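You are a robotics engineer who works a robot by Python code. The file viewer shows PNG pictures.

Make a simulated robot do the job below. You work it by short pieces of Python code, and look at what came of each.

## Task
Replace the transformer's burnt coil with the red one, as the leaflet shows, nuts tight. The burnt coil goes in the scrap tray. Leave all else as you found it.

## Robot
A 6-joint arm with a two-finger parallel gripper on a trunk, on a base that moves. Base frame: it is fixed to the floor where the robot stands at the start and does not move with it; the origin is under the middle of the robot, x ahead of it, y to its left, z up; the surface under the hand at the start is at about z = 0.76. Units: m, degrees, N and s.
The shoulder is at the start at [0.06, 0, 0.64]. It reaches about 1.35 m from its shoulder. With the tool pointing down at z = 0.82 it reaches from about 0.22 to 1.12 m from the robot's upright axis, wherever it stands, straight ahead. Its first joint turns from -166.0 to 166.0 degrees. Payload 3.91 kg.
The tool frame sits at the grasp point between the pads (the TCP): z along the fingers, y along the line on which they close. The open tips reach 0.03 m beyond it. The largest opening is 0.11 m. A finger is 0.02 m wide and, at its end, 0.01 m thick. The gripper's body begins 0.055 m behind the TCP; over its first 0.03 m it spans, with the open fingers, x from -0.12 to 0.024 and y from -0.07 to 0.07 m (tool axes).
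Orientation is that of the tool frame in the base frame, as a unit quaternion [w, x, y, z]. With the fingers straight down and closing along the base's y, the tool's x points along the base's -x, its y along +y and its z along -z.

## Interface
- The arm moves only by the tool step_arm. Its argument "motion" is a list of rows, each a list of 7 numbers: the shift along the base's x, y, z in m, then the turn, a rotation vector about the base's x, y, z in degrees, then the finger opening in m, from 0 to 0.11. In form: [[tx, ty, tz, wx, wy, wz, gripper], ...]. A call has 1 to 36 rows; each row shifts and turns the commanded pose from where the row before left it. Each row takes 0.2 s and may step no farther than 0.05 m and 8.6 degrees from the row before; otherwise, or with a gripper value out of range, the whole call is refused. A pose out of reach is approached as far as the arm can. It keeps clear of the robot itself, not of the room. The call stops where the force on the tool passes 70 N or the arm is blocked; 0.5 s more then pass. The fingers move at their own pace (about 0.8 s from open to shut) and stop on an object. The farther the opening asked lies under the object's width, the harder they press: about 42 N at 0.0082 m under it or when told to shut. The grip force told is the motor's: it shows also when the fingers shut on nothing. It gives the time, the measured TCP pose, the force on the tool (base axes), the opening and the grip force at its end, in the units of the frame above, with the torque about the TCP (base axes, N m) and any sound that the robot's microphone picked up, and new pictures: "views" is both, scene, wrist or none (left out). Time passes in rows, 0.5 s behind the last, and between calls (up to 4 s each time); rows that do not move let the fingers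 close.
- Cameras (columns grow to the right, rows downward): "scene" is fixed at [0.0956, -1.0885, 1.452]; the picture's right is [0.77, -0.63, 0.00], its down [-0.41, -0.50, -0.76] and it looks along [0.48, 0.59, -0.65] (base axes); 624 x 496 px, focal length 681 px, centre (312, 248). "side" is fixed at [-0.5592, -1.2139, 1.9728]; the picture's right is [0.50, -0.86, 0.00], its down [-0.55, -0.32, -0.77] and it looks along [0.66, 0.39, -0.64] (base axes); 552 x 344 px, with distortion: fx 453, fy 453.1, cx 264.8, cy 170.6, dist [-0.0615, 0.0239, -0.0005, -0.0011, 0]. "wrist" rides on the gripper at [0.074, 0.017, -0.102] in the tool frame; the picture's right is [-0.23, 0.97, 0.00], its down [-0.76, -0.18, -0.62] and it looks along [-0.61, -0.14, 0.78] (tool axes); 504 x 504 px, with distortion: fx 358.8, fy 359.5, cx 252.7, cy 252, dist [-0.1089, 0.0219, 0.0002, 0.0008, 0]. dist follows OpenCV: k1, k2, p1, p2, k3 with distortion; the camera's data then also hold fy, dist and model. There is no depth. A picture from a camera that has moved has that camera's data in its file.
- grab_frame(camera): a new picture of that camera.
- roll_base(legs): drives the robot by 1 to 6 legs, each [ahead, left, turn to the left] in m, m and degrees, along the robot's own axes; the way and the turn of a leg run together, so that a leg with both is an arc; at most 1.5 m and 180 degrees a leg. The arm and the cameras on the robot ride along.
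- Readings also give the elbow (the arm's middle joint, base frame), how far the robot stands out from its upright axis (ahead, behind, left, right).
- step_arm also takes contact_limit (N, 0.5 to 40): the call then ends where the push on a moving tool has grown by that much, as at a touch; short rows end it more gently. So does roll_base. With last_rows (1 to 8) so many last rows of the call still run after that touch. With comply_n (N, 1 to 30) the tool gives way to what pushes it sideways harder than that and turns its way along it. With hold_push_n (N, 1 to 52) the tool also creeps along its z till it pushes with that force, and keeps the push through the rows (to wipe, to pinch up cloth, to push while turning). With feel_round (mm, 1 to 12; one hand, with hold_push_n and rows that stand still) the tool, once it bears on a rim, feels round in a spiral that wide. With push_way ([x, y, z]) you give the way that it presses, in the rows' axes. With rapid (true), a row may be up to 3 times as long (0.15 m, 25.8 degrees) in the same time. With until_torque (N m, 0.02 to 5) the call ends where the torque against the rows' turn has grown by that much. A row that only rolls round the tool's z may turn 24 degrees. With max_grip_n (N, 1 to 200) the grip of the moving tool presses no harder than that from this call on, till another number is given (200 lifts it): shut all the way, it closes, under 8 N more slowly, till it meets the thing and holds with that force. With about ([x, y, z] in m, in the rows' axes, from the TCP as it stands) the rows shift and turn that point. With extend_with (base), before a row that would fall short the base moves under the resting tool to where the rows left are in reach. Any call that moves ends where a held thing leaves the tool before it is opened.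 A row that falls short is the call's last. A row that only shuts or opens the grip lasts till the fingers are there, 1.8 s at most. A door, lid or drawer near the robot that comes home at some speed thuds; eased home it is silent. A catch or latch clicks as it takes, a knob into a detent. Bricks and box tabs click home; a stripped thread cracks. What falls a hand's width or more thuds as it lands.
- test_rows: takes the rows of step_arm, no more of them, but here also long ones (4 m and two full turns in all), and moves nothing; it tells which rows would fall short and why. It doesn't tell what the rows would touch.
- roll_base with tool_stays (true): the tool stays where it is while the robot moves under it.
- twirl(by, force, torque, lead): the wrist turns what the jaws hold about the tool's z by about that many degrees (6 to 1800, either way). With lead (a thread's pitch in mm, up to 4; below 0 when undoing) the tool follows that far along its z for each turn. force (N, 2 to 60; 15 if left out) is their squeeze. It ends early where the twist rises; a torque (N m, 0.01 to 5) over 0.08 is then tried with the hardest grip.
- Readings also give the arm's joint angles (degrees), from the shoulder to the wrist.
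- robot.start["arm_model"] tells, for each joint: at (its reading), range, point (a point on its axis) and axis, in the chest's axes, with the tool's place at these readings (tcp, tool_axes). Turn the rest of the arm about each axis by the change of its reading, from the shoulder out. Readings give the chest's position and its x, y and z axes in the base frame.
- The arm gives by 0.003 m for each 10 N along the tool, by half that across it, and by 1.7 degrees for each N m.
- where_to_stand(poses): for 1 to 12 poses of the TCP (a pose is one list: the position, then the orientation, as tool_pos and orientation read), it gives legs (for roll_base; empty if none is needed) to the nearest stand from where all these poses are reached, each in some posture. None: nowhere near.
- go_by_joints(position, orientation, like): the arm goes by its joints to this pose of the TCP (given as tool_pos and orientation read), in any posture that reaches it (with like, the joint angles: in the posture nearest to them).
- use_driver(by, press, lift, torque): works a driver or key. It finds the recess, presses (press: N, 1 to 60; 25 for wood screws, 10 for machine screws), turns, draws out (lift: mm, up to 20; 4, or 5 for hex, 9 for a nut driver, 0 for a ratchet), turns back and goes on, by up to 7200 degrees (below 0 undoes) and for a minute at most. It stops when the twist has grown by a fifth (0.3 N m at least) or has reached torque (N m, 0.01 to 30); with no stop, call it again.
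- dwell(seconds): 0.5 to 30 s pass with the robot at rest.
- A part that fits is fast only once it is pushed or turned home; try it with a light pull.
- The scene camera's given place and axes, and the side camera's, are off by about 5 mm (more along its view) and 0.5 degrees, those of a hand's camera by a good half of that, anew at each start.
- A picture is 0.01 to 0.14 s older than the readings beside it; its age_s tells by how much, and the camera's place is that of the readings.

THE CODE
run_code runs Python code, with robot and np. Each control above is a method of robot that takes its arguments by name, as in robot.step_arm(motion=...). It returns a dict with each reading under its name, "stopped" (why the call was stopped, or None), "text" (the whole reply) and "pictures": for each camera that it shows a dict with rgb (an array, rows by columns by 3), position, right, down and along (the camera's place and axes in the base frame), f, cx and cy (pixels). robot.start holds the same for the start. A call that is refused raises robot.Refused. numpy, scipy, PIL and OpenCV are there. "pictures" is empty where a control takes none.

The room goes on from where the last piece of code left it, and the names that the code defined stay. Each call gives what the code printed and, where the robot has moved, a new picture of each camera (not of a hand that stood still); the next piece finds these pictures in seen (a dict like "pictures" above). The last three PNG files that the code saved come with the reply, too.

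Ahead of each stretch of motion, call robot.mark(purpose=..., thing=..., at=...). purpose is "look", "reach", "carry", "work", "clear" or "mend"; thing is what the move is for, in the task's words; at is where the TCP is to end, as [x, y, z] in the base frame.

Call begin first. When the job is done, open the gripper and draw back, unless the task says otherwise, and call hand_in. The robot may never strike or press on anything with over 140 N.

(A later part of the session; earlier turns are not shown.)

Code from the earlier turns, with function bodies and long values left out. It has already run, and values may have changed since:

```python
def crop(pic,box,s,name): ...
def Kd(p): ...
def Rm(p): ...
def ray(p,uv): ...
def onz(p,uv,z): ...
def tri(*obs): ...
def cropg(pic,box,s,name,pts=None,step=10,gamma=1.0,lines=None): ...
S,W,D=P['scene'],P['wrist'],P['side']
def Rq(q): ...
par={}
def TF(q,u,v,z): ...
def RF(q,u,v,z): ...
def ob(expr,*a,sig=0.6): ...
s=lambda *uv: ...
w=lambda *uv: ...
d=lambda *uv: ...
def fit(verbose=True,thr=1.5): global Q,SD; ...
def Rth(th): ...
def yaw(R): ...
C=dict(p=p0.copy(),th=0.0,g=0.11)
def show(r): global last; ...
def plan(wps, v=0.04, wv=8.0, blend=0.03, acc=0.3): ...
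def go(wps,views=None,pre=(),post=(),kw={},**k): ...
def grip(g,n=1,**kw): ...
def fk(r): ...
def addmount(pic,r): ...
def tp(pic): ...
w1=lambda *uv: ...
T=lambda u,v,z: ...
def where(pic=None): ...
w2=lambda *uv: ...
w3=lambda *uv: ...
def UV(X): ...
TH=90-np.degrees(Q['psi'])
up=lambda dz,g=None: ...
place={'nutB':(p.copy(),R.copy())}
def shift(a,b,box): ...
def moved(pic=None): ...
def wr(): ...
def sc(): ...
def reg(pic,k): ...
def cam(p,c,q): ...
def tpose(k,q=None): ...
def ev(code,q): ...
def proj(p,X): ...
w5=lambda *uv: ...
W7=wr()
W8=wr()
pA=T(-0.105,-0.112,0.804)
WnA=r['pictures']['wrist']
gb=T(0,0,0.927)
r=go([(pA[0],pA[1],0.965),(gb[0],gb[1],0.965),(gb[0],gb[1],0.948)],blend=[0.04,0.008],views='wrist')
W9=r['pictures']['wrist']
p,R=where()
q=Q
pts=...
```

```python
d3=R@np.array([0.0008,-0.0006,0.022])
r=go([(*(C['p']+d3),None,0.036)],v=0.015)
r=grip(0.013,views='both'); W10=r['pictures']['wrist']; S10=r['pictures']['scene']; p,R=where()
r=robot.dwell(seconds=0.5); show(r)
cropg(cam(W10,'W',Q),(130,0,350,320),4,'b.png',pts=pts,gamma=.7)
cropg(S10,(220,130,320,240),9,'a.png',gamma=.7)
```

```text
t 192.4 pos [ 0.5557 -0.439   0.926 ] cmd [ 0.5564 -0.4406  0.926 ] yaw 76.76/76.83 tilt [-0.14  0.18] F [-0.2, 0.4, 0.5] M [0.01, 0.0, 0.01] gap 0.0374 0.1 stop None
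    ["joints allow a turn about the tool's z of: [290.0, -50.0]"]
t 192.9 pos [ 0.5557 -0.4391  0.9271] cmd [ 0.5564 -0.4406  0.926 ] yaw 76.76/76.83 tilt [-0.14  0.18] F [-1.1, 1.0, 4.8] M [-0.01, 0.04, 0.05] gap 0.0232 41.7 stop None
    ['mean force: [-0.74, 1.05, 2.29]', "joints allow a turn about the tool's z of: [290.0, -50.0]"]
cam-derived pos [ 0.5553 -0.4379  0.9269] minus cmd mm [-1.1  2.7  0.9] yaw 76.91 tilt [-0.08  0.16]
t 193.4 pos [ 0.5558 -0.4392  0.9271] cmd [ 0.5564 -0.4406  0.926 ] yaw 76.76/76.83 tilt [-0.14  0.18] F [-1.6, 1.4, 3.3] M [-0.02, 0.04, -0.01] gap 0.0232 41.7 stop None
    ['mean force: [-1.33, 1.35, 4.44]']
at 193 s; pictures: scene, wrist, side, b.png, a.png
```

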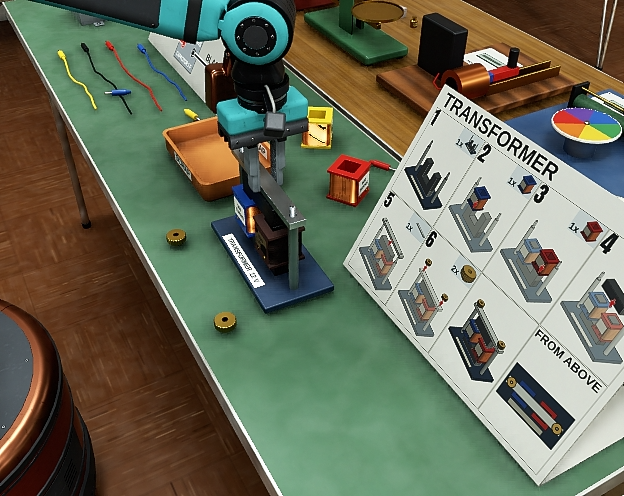

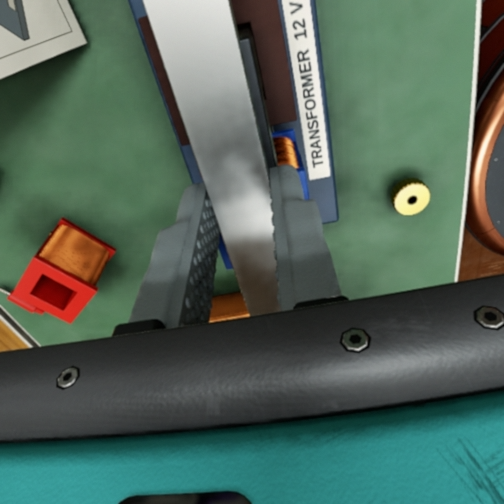

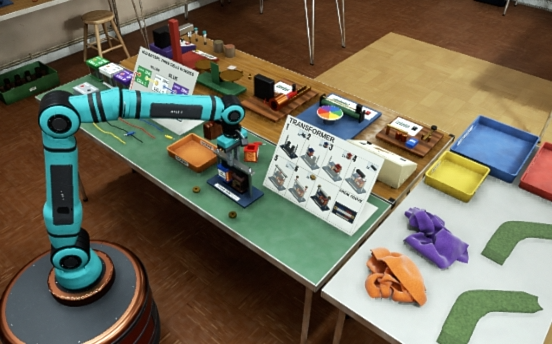

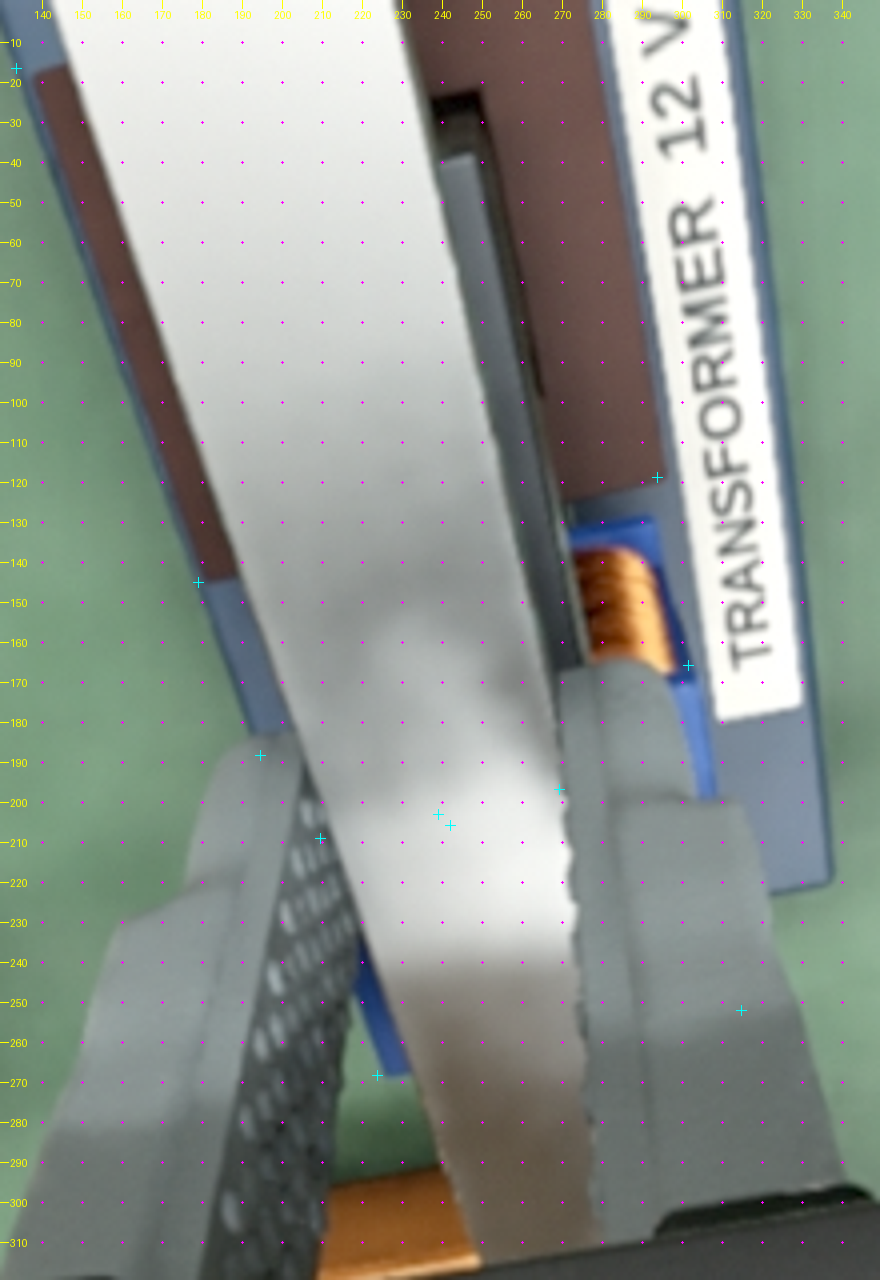

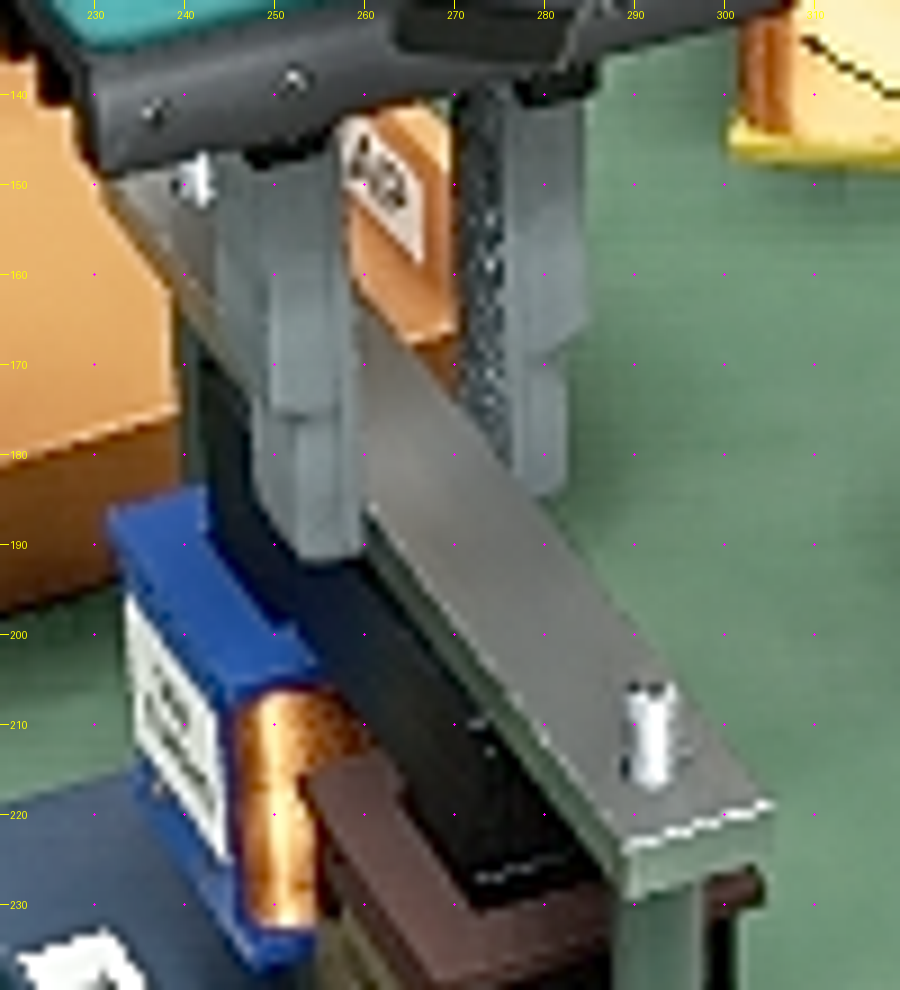

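```python
barref=dict(cmd=C['p'].copy(),cam=tp(W10),meas=np.array(last['tool_pos']))
pBar=T(-0.275,-0.035,0.802)
robot.mark(purpose='carry',thing='clamp bar',at=[float(pBar[0]),float(pBar[1]),0.792])
r=go([(C['p'][0],C['p'][1]+0.0003,0.962)],v=0.005,acc=0.5,kw=dict(contact_limit=16),views='both'); W11=r['pictures']['wrist']; S11=r['pictures']['scene']; p,R=where()
cropg(S11,(220,100,320,240),7,'a.png',gamma=.7)
```

```text
t 195.6 pos [ 0.5566 -0.4404  0.9611] cmd [ 0.5564 -0.4403  0.962 ] yaw 76.76/76.83 tilt [-0.14  0.18] F [0.2, 0.7, -0.4] M [0.01, -0.03, -0.01] gap 0.0232 41.8 stop None
    ["joints allow a turn about the tool's z of: [290.0, -50.0]"]
cam-derived pos [ 0.5568 -0.4394  0.9617] minus cmd mm [ 0.4  0.8 -0.3] yaw 76.96 tilt [-0.11  0.12]
at 196 s; pictures: scene, wrist, side, a.png
```

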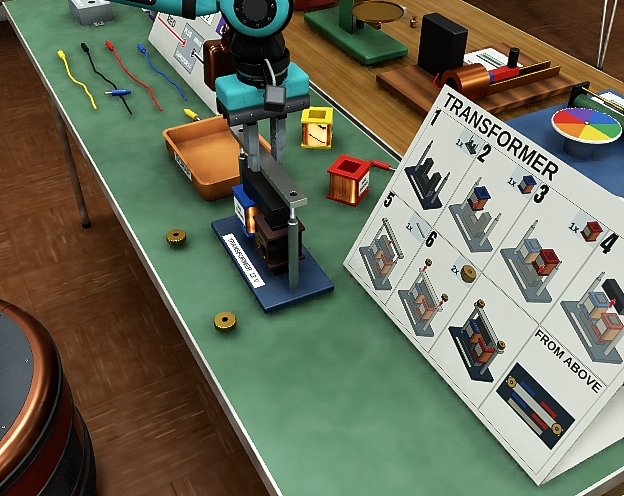

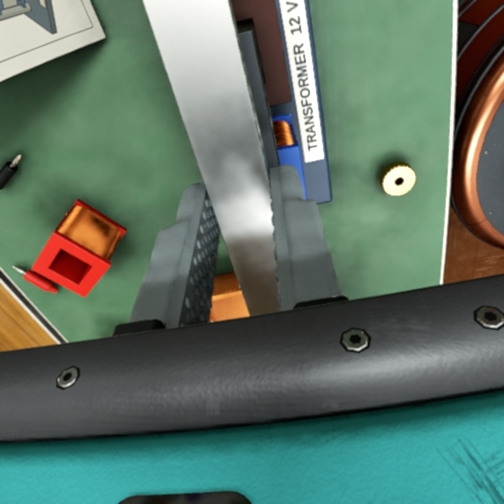

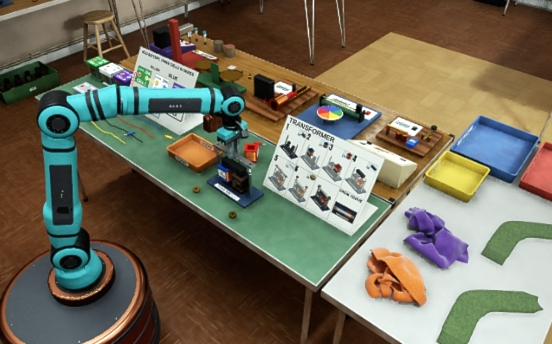

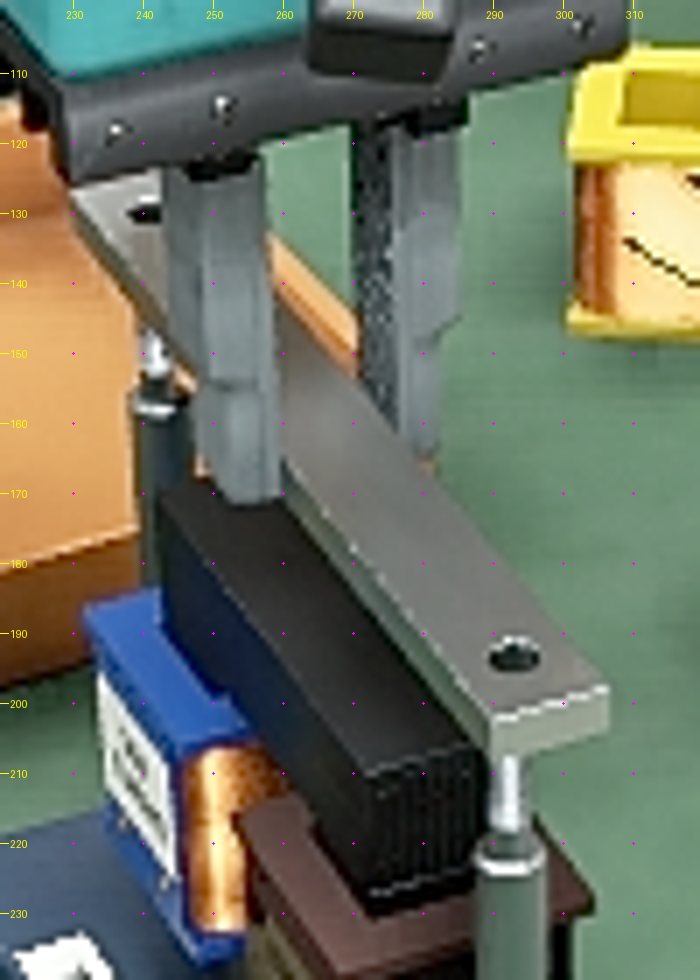

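```python
r=go([(*T(-0.01,-0.002,0.978),),(pBar[0],pBar[1],0.975),(*pBar,)],blend=[0.008,0.045],v=0.045)
assert not r['stopped']
r=go([(pBar[0],pBar[1],0.786)],v=0.002,acc=1,kw=dict(contact_limit=4),views='wrist'); p,R=where()
assert r['stopped'] and p[2]<0.796
place['bar']=(p.copy(),R.copy()); C['p']=np.array([pBar[0],pBar[1],p[2]])
robot.mark(purpose='clear',thing='clamp bar',at=[float(pBar[0]),float(pBar[1]),0.83])
r=grip(0.046,views='both'); WBar=r['pictures']['wrist']; SBar=r['pictures']['scene']
gy=T(0,0,0.90)
robot.mark(purpose='reach',thing='yoke',at=[float(x) for x in gy])
r=go([(pBar[0],pBar[1],0.86),(*T(-0.17,-0.015,0.972),),(gy[0],gy[1],0.972),(gy[0],gy[1],0.938)],blend=[0.03,0.04,0.016],v=0.045,views='both')
W12=r['pictures']['wrist']; S12=r['pictures']['scene']; p,R=where()
q=Q
pts=[T(0,0,q['zy']),p+R[:,2]*(p[2]-q['zy'])]+[T(b*q['yl'],a*q['yw'],q['zy']) for a in(1,-1) for b in (1,-1)]+[T(b*q['cu']+c_*q['chu'],a*q['chv'],q['zc']) for a in(1,-1) for b in (1,-1) for c_ in (1,-1)]
cropg(cam(W12,'W',Q),(130,0,350,320),4,'b.png',pts=pts,gamma=.6)
cropg(cam(S12,'S',Q),(220,130,320,250),8,'a.png',gamma=.5,pts=pts)
```

```text
t 198.6 pos [ 0.4589 -0.6972  0.8005] cmd [ 0.459  -0.6993  0.802 ] yaw 76.76/76.83 tilt [-0.14  0.18] F [-1.2, -0.8, -1.3] M [0.01, 0.01, -0.03] gap 0.0232 42.2 stop None
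    ["joints allow a turn about the tool's z of: [310.0, -30.0]"]
STOPPED; was to go to [ 0.459  -0.6993  0.786 ]
t 200.8 pos [ 0.4587 -0.6988  0.7917] cmd [ 0.4587 -0.6988  0.7917] yaw 76.76/76.83 tilt [-0.14  0.18] F [-0.6, -0.5, -0.5] M [-0.07, 0.01, 0.03] gap 0.0232 41.3 stop stopped in row 9: the force on the tool changed by as much as was asked; the commanded pose now lies on the row's line, as far along as the tool got
    ["joints allow a turn about the tool's z of: [310.0, -30.0]", "stopped in row 9: the force on the tool changed by as much as was asked; the commanded pose now lies on the row's line, as far along as the tool got"]
cam-derived pos [ 0.4593 -0.6973  0.7922] minus cmd mm [0.6 1.5 0.5] yaw 76.94 tilt [-0.06  0.07]
t 201.6 pos [ 0.4582 -0.6979  0.7908] cmd [ 0.459  -0.6993  0.7922] yaw 76.93/76.83 tilt [-0.21  0.27] F [-0.7, 0.4, 0.3] M [0.02, 0.02, -0.02] gap 0.0463 0.1 stop None
    ['mean force: [-0.13, -0.47, -0.16]', "joints allow a turn about the tool's z of: [310.0, -30.0]"]
t 204.4 pos [ 0.5565 -0.4376  0.9373] cmd [ 0.5561 -0.4397  0.938 ] yaw 76.93/76.83 tilt [0.09 0.07] F [0.7, -0.5, -0.7] M [-0.01, 0.0, 0.0] gap 0.0463 0.0 stop None
    ["joints allow a turn about the tool's z of: [290.0, -50.0]"]
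cam-derived pos [ 0.5562 -0.4369  0.9384] minus cmd mm [0.2 2.8 0.4] yaw 77.08 tilt [ 0.22 -0.1 ]
at 204 s; pictures: scene, wrist, side, b.png, a.png
```

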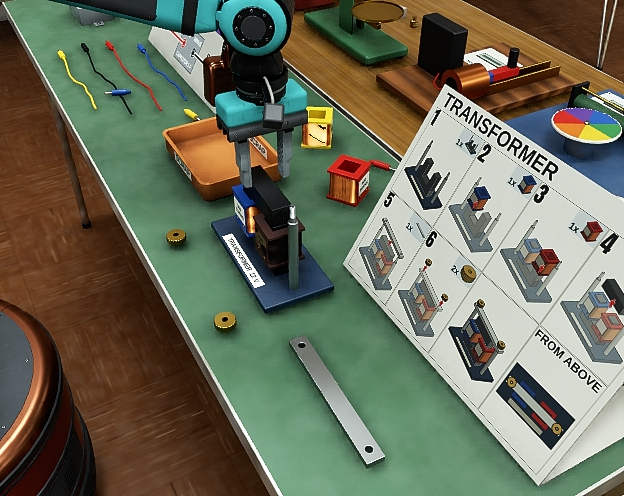

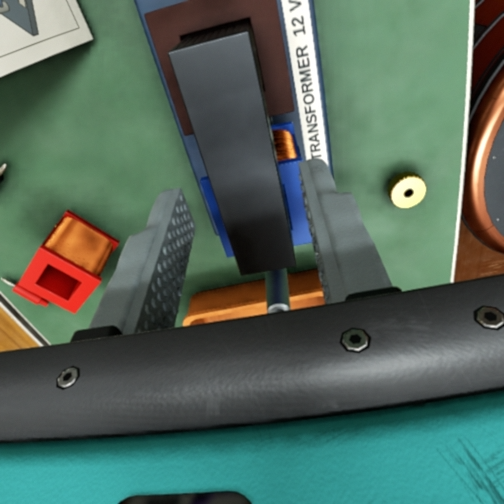

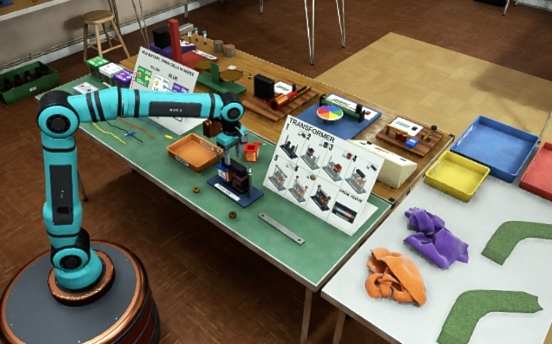

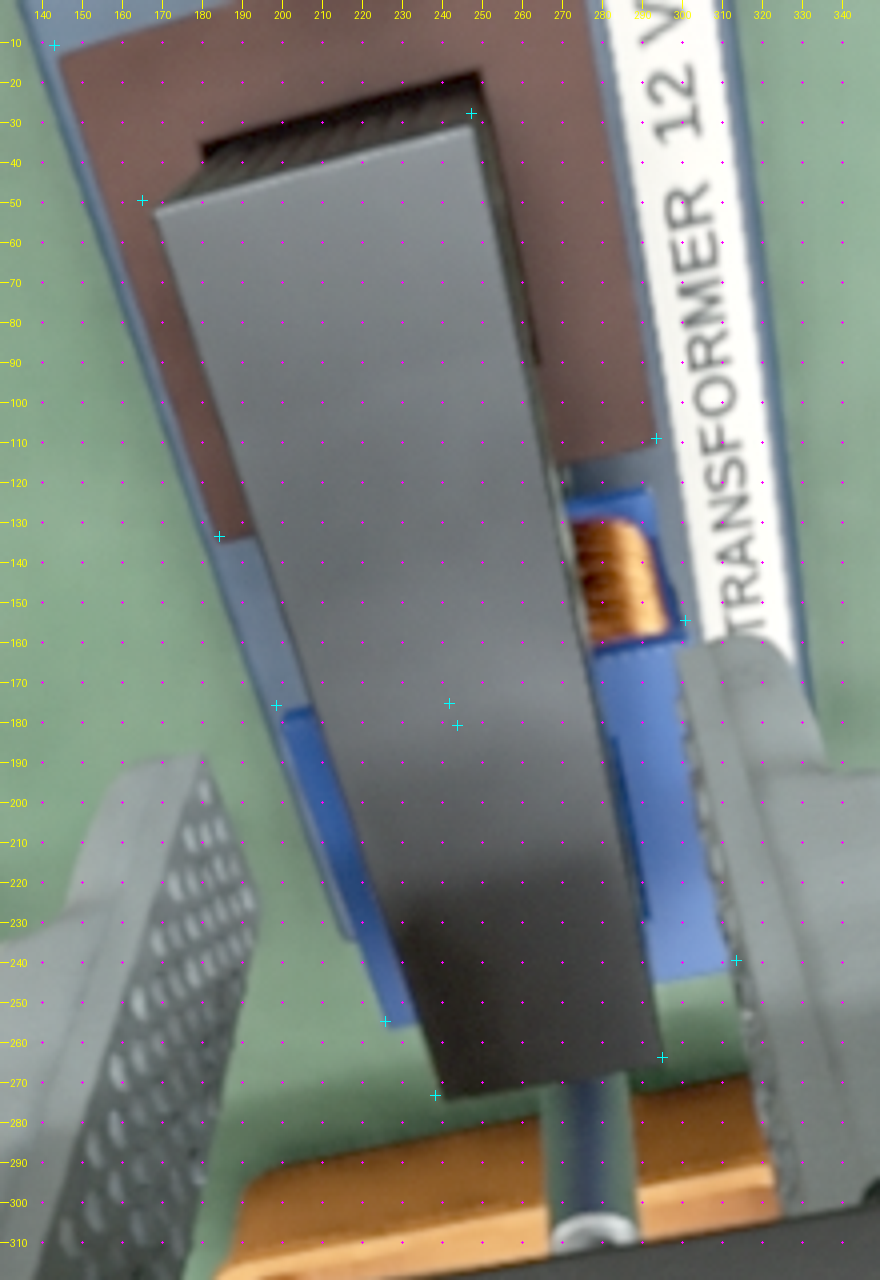

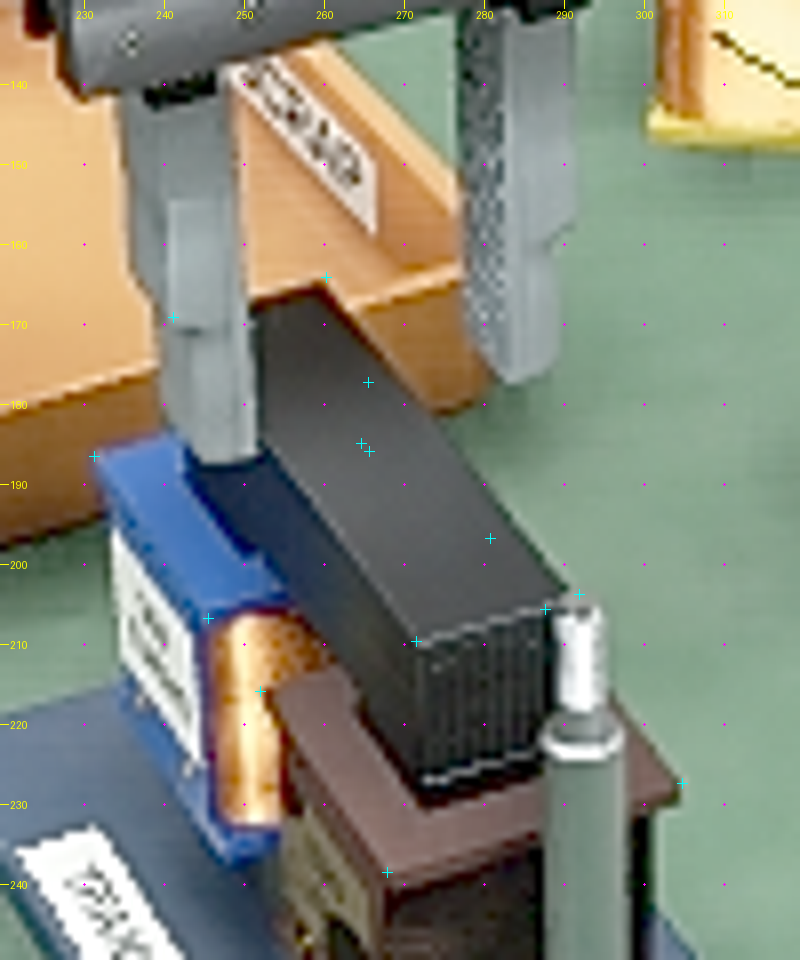

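```python
reg(W12,12); w12=lambda *uv:(W12,'W',uv)
ob('T(-yl,yw,zy)',w12(167.5,52.5)); ob('T(-yl,-yw,zy)',w12(247.3,30.5),s(271.7,210)); ob('T(yl,yw,zy)',w12(240.3,275),s(259.7,164.5)); ob('T(yl,-yw,zy)',w12(295,266),s(241.5,169.5))
ob('T(-cu-chu,chv,zc)',w12(144.2,13.3)); ob('T(-cu+chu,chv,zc)',w12(184.5,135.5)); ob('T(-cu+chu,-chv,zc)',w12(293,110.5)); ob('T(cu-chu,chv,zc)',w12(200.5,180)); ob('T(cu+chu,chv,zc)',w12(226.7,257))
fit()
p,R=tpose(12); d3=T(0,0,0.8995)-p; print(d3)
r=go([(*(C['p']+d3),None,0.04)],v=0.02)
r=grip(0.016,views='both'); W13=r['pictures']['wrist']; S13=r['pictures']['scene']; p,R=where()
yokeref=dict(cmd=C['p'].copy(),cam=tp(W13))
assert 0.025<r['finger_gap']<0.031
pY=T(-0.002,-0.114,0.804)
robot.mark(purpose='carry',thing='yoke',at=[float(pY[0]),float(pY[1]),0.795])
r=go([(C['p'][0],C['p'][1],0.918)],v=0.008,acc=0.4,views='both'); W14=r['pictures']['wrist']; S14=r['pictures']['scene']; p,R=where()
cropg(cam(S14,'S',Q),(220,130,320,250),8,'a.png',gamma=.5)
```

```text
cost 48.92736712665755 127
St0=0.0031±0.0027; Sr0=-0.0058±0.0028; St1=0.0011±0.0027; Sr1=-0.0064±0.0027; St2=0.0118±0.0043; Sr2=-0.0000±0.0025; Dt0=0.0010±0.0055; Dr0=-0.0047±0.0033; Dt1=-0.0031±0.0057; Dr1=-0.0057±0.0031; Dt2=0.0045±0.0081; Dr2=0.0039±0.0058; Wt0=0.0030±0.0003; Wr0=-0.0005±0.0016; Wt1=-0.0001±0.0006; Wr1=-0.0049±0.0018; Wt2=0.0055±0.0010; Wr2=0.0018±0.0020; cx=0.5561±0.0003; cy=-0.4394±0.0004; psi=0.2309±0.0025; zt=0.7623±0.0016; bl=0.1079±0.0004; bw=0.0538±0.0003; zb=0.7765±0.0013; su=0.0876±0.0003; zn=0.9225±0.0010; barl=0.1033±0.0004; barw=0.0118±0.0001; zbar=0.9056±0.0010; cu=0.0403±0.0002; chu=0.0278±0.0001; chv=0.0276±0.0001; zc=0.8610±0.0010; zcb=0.8047±0.0012; ll=0.0652±0.0003; lv0=-0.0510±0.0003; lv1=-0.0344±0.0003; rx=0.7619±0.0011; ry=-0.3884±0.0007; rpsi=-1.9633±0.0068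; rh=0.0600±1.0000; yl=0.0544±0.0002; yw=0.0147±0.0001; zy=0.8959±0.0010; zy0=0.8664±0.0015; fw=0.0096±0.0002; fl=0.0299±0.0007; bt=0.0100±0.0100; g0=0.0003±0.0004; g1=0.0006±0.0003; ox=0.0000±0.0003; oy=-0.0001±0.0002; zs=0.9218±0.0010; e0t0=0.0004±0.0005; e0r0=0.0001±0.0014; e0t1=0.0006±0.0004; e0r1=-0.0008±0.0014; e0t2=0.0007±0.0005; e0r2=0.0004±0.0013; e1t0=-0.0002±0.0004; e1r0=0.0004±0.0015; e1t1=0.0002±0.0004; e1r1=0.0005±0.0014; e1t2=-0.0000±0.0005; e1r2=0.0005±0.0016; e2t0=0.0002±0.0004; e2r0=-0.0002±0.0015; e2t1=-0.0001±0.0005; e2r1=-0.0005±0.0015; e2t2=-0.0002±0.0006; e2r2=0.0000±0.0017; e3t0=0.0003±0.0004; e3r0=-0.0004±0.0015; e3t1=0.0001±0.0005; e3r1=-0.0004±0.0014; e3t2=-0.0004±0.0005; e3r2=-0.0001±0.0014; e5t0=-0.0007±0.0005; e5r0=-0.0002±0.0015; e5t1=-0.0002±0.0006; e5r1=0.0003±0.0014; e5t2=-0.0000±0.0005; e5r2=0.0001±0.0016; e12t0=-0.0001±0.0004; e12r0=-0.0004±0.0017; e12t1=-0.0007±0.0005; e12r1=0.0007±0.0017; e12t2=-0.0001±0.0005; e12r2=-0.0005±0.0014
T(-bl,bw,zt) S [333.2 289.7] [0.1149 1.7558]
[-0.0001 -0.0018 -0.0388]
t 205.8 pos [ 0.5552 -0.4415  0.8977] cmd [ 0.556  -0.4415  0.8992] yaw 76.93/76.83 tilt [-0.05  0.25] F [-0.7, -0.1, 0.5] M [0.03, -0.01, 0.0] gap 0.0406 0.1 stop None
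    ["joints allow a turn about the tool's z of: [290.0, -50.0]"]
t 206.4 pos [ 0.5553 -0.4413  0.8977] cmd [ 0.556  -0.4415  0.8992] yaw 76.93/76.83 tilt [-0.05  0.25] F [-2.8, -1.2, 1.4] M [-0.05, -0.07, 0.06] gap 0.0296 42.1 stop None
    ['mean force: [-0.95, -0.22, 0.38]', "joints allow a turn about the tool's z of: [290.0, -50.0]"]
cam-derived pos [ 0.5553 -0.4407  0.8993] minus cmd mm [-0.6  0.8  0.1] yaw 76.91 tilt [-0.01  0.06]
t 207.6 pos [ 0.5553 -0.4405  0.9169] cmd [ 0.556  -0.4415  0.918 ] yaw 76.93/76.83 tilt [-0.14  0.18] F [-0.3, 1.3, -7.5] M [-0.02, 0.0, 0.01] gap 0.0297 41.9 stop None
    ["joints allow a turn about the tool's z of: [290.0, -50.0]"]
cam-derived pos [ 0.5569 -0.4407  0.9175] minus cmd mm [ 0.9  0.8 -0.5] yaw 76.97 tilt [-0.01  0.05]
at 208 s; pictures: scene, wrist, side, a.png
```

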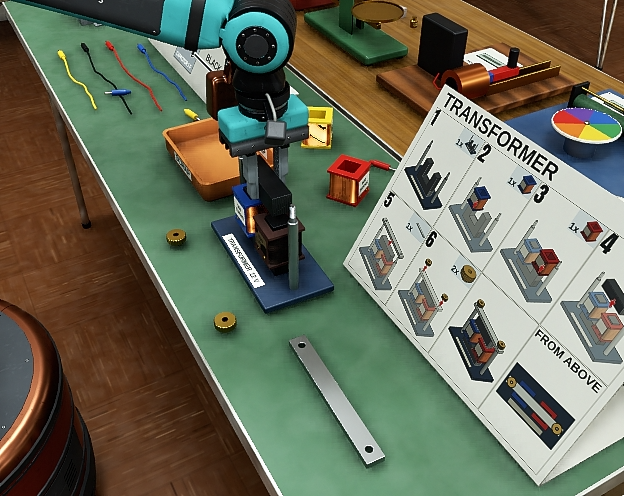

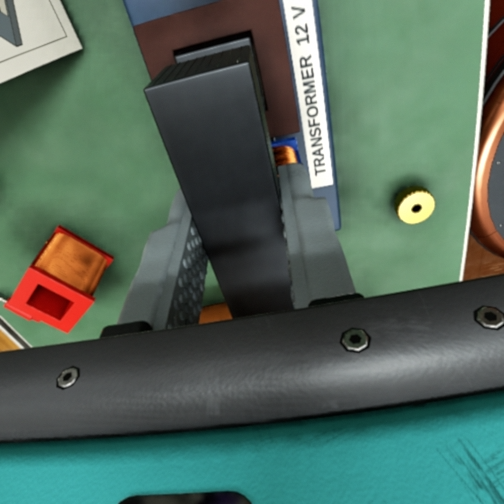

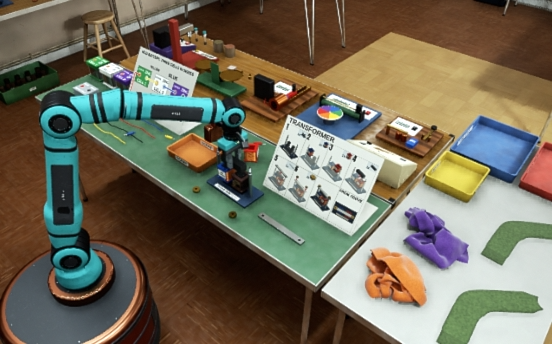

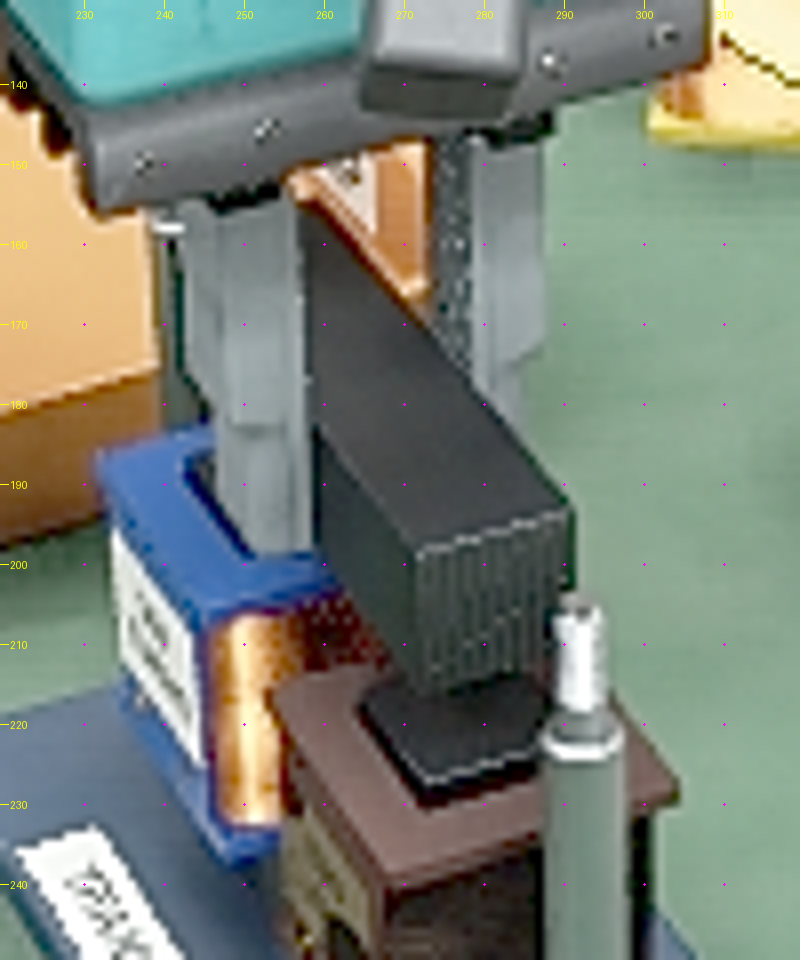

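```python
# clearance of the box on the wrist
cS=cam(S,'S',Q); p1_,R1_=tpose(1)
for x in (-0.085,-0.1,-0.12):
    print(x,[(z,proj(cS,p1_+R1_@np.array([x,0,-z]))[0].round(0)) for z in (0.055,0.07,0.085)])
r=go([(pY[0],pY[1],0.918),(*pY,)],blend=0.028,v=0.035)
assert not r['stopped']
r=go([(pY[0],pY[1],0.788)],v=0.002,acc=1,kw=dict(contact_limit=7),views='wrist'); p,R=where()
assert r['stopped'] and p[2]<0.798
place['yoke']=(p.copy(),R.copy()); C['p']=np.array([pY[0],pY[1],p[2]])
robot.mark(purpose='clear',thing='yoke',at=[float(pY[0]),float(pY[1]),0.84])
r=grip(0.046,views='both'); WY=r['pictures']['wrist']; SY=r['pictures']['scene']
gc=T(-Q['cu'],0,0.868)
robot.mark(purpose='reach',thing='burnt coil',at=[float(x) for x in gc])
r=go([(pY[0],pY[1],0.84),(pY[0],pY[1],0.925,None,0.07),(gc[0],gc[1],0.925,None,0.075),(gc[0],gc[1],0.905)],blend=[0.005,0.035,0.01],views='both')
W15=r['pictures']['wrist']; S15=r['pictures']['scene']; p,R=where()
q=Q
pts=[T(-q['cu'],0,q['zy0']),p+R[:,2]*(p[2]-q['zy0']),T(-q['su'],0,q['zs'])]+[T(b*q['cu']+c_*q['chu'],a*q['chv'],q['zc']) for a in(1,-1) for b in (1,-1) for c_ in (1,-1)]+[T(b*0.04+c_*0.0147,a*0.0147,q['zy0']) for a in(1,-1) for b in (1,-1) for c_ in (1,-1)]
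cropg(cam(W15,'W',Q),(140,60,350,320),5,'b.png',pts=pts,gamma=.6)
cropg(cam(S15,'S',Q),(220,130,320,250),8,'a.png',gamma=.5,pts=pts)
```

```text
-0.085 [(0.055, array([260., 102.])), (0.07, array([259.,  91.])), (0.085, array([259.,  80.]))]
-0.1 [(0.055, array([264., 107.])), (0.07, array([264.,  96.])), (0.085, array([263.,  85.]))]
-0.12 [(0.055, array([271., 114.])), (0.07, array([270., 103.])), (0.085, array([270.,  92.]))]
t 209.8 pos [ 0.444  -0.4145  0.8037] cmd [ 0.4446 -0.4152  0.804 ] yaw 76.93/76.83 tilt [-0.14  0.18] F [-0.4, 0.2, -7.2] M [-0.03, -0.03, 0.01] gap 0.0297 42.1 stop None
    ["joints allow a turn about the tool's z of: [290.0, -40.0]"]
STOPPED; was to go to [ 0.4446 -0.4152  0.788 ]
t 212.1 pos [ 0.4429 -0.4138  0.7928] cmd [ 0.4429 -0.4138  0.7928] yaw 77.09/76.83 tilt [-0.05  0.25] F [0.2, 0.1, -5.1] M [-0.13, -0.03, 0.03] gap 0.0297 42.6 stop stopped in row 9: the force on the tool changed by as much as was asked; the commanded pose now lies on the row's line, as far along as the tool got
    ["joints allow a turn about the tool's z of: [290.0, -40.0]", "stopped in row 9: the force on the tool changed by as much as was asked; the commanded pose now lies on the row's line, as far along as the tool got"]
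cam-derived pos [ 0.4442 -0.4131  0.793 ] minus cmd mm [1.3 0.7 0.2] yaw 77.02 tilt [0.04 0.07]
t 212.8 pos [ 0.443  -0.4141  0.7925] cmd [ 0.4446 -0.4152  0.793 ] yaw 77.09/76.83 tilt [-0.14  0.18] F [-0.3, -0.7, 0.3] M [-0.03, 0.01, -0.01] gap 0.0459 0.2 stop None
    ['mean force: [0.01, 0.16, -1.99]', "joints allow a turn about the tool's z of: [290.0, -40.0]"]
t 215.1 pos [ 0.5454 -0.4773  0.9052] cmd [ 0.5469 -0.4786  0.905 ] yaw 76.93/76.83 tilt [0.04 0.32] F [0.0, 0.0, -0.8] M [-0.01, -0.01, 0.04] gap 0.0738 0.0 stop None
    ["joints allow a turn about the tool's z of: [290.0, -50.0]"]
cam-derived pos [ 0.5465 -0.4765  0.905 ] minus cmd mm [-0.3  2.1  0. ] yaw 76.99 tilt [-0.01  0.01]
at 215 s; pictures: scene, wrist, side, b.png, a.png
```

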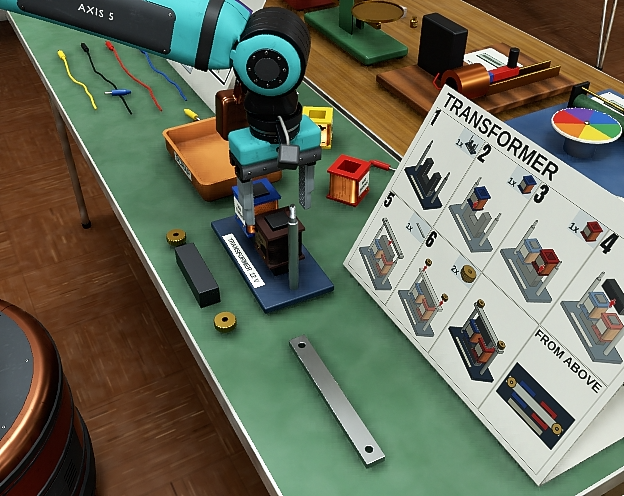

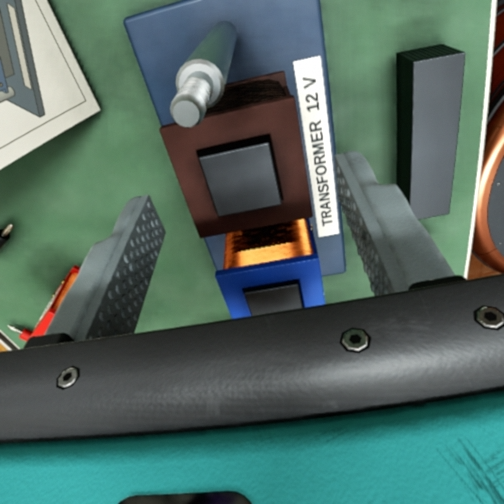

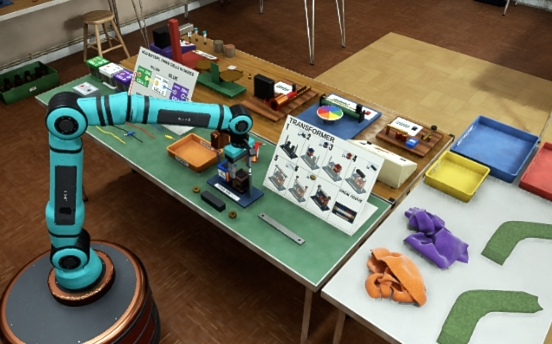

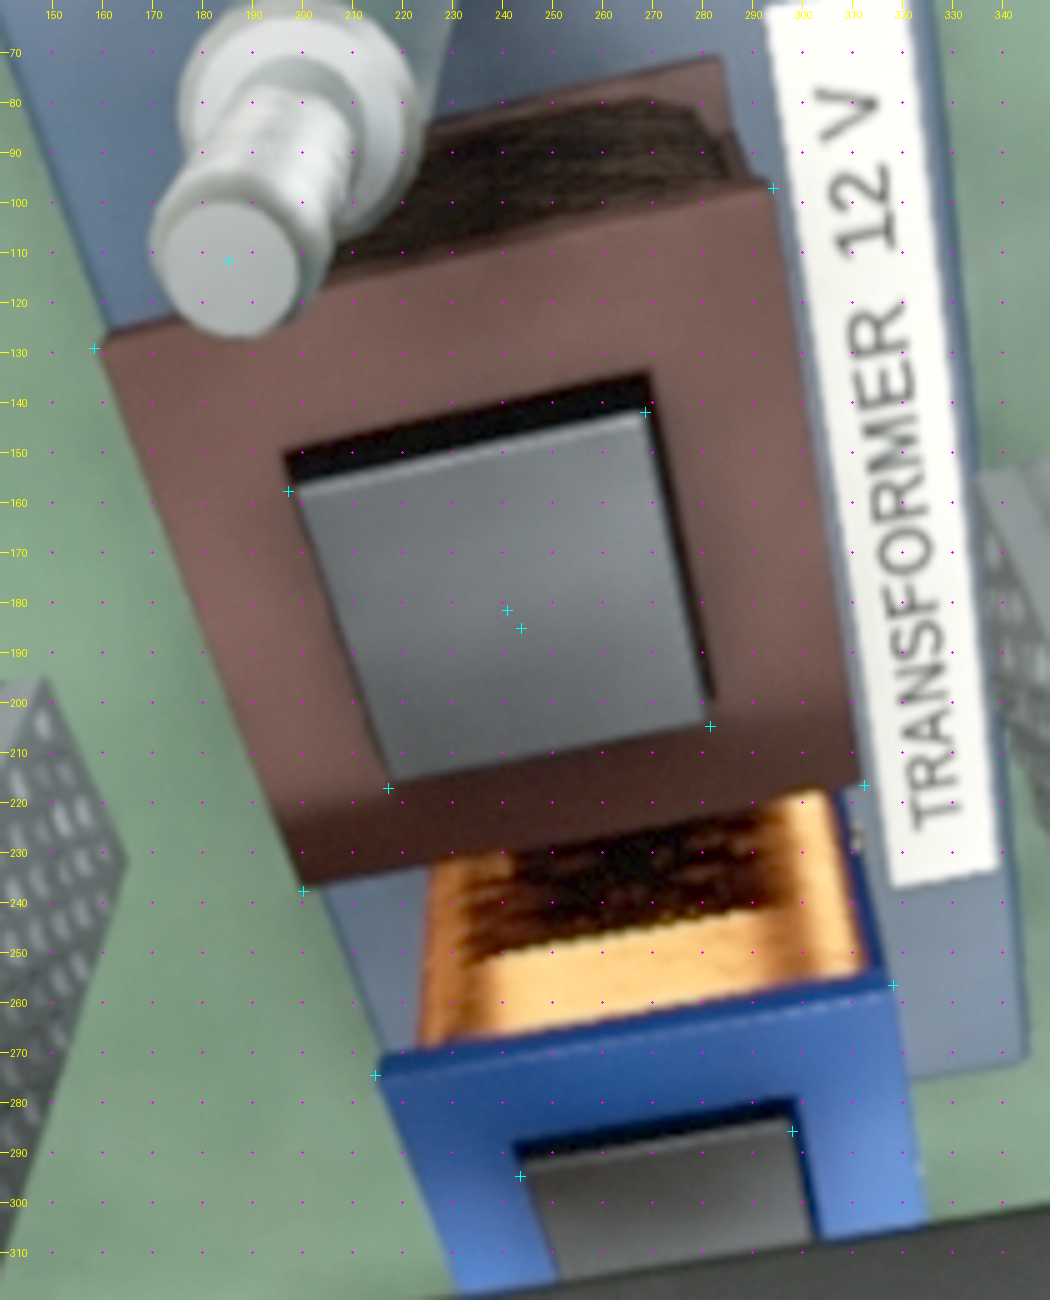

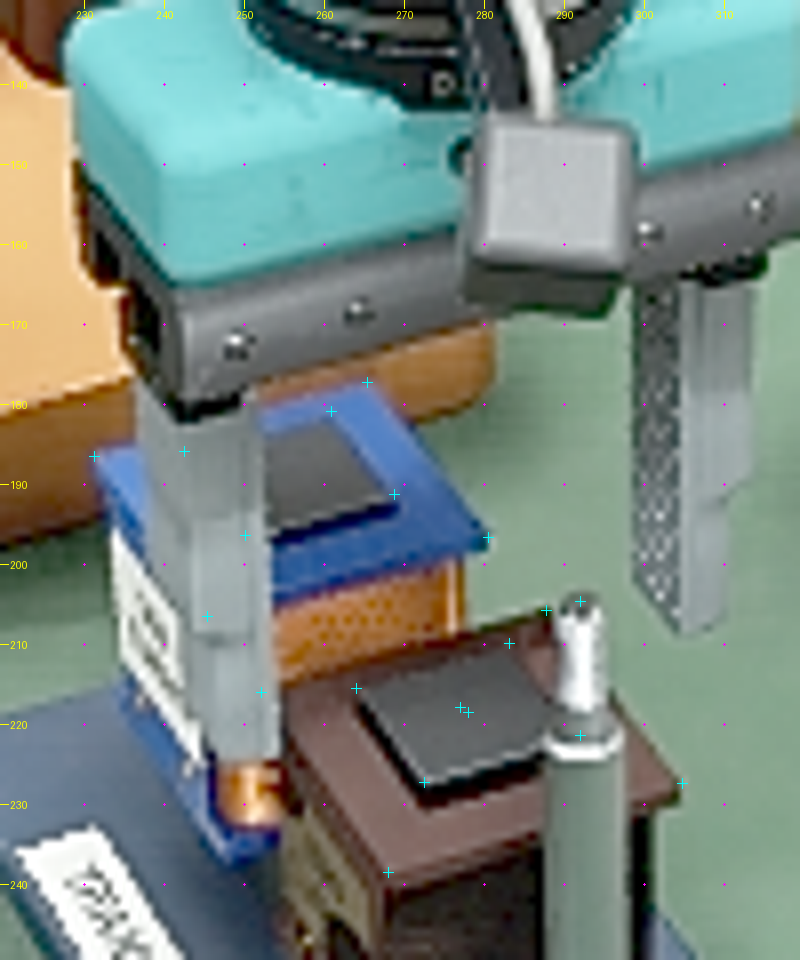

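```python
reg(W15,15); w15=lambda *uv:(W15,'W',uv)
par.update(kw_=(0.0147,1),ch=(0.016,1),ku=(0.04,1))
ob('T(-ku-kw_,kw_,zy0)',w15(198.3,157.3)); ob('T(-ku-kw_,-kw_,zy0)',w15(268.3,141.5),s(272.5,227.6)); ob('T(-ku+kw_,kw_,zy0)',w15(218.3,216)); ob('T(-ku+kw_,-kw_,zy0)',w15(281.3,203.7))
ob('T(ku-kw_,kw_,zy0)',w15(243.3,292.3)); ob('T(ku-kw_,-kw_,zy0)',w15(297.3,283))
ob('T(-cu-ch,ch,zc)',w15(196,150)); ob('T(-cu-ch,-ch,zc)',w15(269.5,133.3))
ob('T(-cu-chu,chv,zc)',w15(159.7,129)); ob('T(-cu-chu,-chv,zc)',w15(294,97.3)); ob('T(-cu+chu,chv,zc)',w15(200.3,237.5)); ob('T(-cu+chu,-chv,zc)',w15(312,216))
ob('T(-su,0,zs)',w15(185.3,113.2))
ob('T(cu-chu,chv,zc)',w15(215,274.3),s(280.7,197)); ob('T(cu+chu,chv,zc)',s(265.3,177))
fit(False); print({k:round(Q[k],4) for k in 'cx cy psi su zs ku kw_ ch cu chu chv zc zy0 zy zt'.split()})
p,R=tpose(15); d3=T(-Q['cu'],0,0.8745)-p; print(d3)
r=go([(*(C['p']+d3*[0.3,0.3,1]),None,0.068)],v=0.02)
r=grip(0.049,views='both'); W16=r['pictures']['wrist']; S16=r['pictures']['scene']; p,R=where()
assert 0.051<r['finger_gap']<0.058
pT=T(0.27,0.03,0.85)
robot.mark(purpose='carry',thing='burnt coil',at=[float(pT[0]),float(pT[1]),0.835])
coilref=dict(cmd=C['p'].copy(),cam=tp(W16))
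r=go([(C['p'][0],C['p'][1],0.945)],v=0.005,acc=0.5,kw=dict(contact_limit=12),views='both'); W17=r['pictures']['wrist']; S17=r['pictures']['scene']; p,R=where()
cropg(cam(S17,'S',Q),(220,130,320,290),6,'a.png',gamma=.5)
```

```text
{'cx': np.float64(0.5561), 'cy': np.float64(-0.4393), 'psi': np.float64(0.2307), 'su': np.float64(0.0876), 'zs': np.float64(0.9219), 'ku': np.float64(0.0397), 'kw_': np.float64(0.0147), 'ch': np.float64(0.0157), 'cu': np.float64(0.0403), 'chu': np.float64(0.0278), 'chv': np.float64(0.0276), 'zc': np.float64(0.8608), 'zy0': np.float64(0.865), 'zy': np.float64(0.8958), 'zt': np.float64(0.7622)}
[ 0.0004 -0.0019 -0.031 ]
t 216.4 pos [ 0.5453 -0.4793  0.8737] cmd [ 0.547  -0.4791  0.874 ] yaw 76.93/76.83 tilt [-0.12  0.34] F [-0.1, 0.0, -0.6] M [-0.03, 0.0, -0.01] gap 0.068 0.1 stop None
    ["joints allow a turn about the tool's z of: [290.0, -50.0]"]
t 217.1 pos [ 0.5452 -0.4794  0.8738] cmd [ 0.547  -0.4791  0.874 ] yaw 76.76/76.83 tilt [0.09 0.07] F [0.2, -0.1, 0.7] M [-0.02, 0.03, 0.02] gap 0.0556 33.0 stop None
    ['mean force: [0.28, -0.24, -0.01]', "joints allow a turn about the tool's z of: [290.0, -50.0]"]
cam-derived pos [ 0.5468 -0.4785  0.874 ] minus cmd mm [-0.2  0.6 -0. ] yaw 77.03 tilt [0.2  0.06]
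t 220.8 pos [ 0.5454 -0.4778  0.9441] cmd [ 0.547  -0.4791  0.945 ] yaw 76.77/76.83 tilt [0.11 0.23] F [0.5, -0.1, -2.7] M [-0.02, 0.03, 0.01] gap 0.0556 33.2 stop None
    ["joints allow a turn about the tool's z of: [290.0, -50.0]"]
cam-derived pos [ 0.5468 -0.4774  0.9444] minus cmd mm [-0.2  1.8 -0.6] yaw 76.98 tilt [0.12 0.14]
at 221 s; pictures: scene, wrist, side, a.png
```

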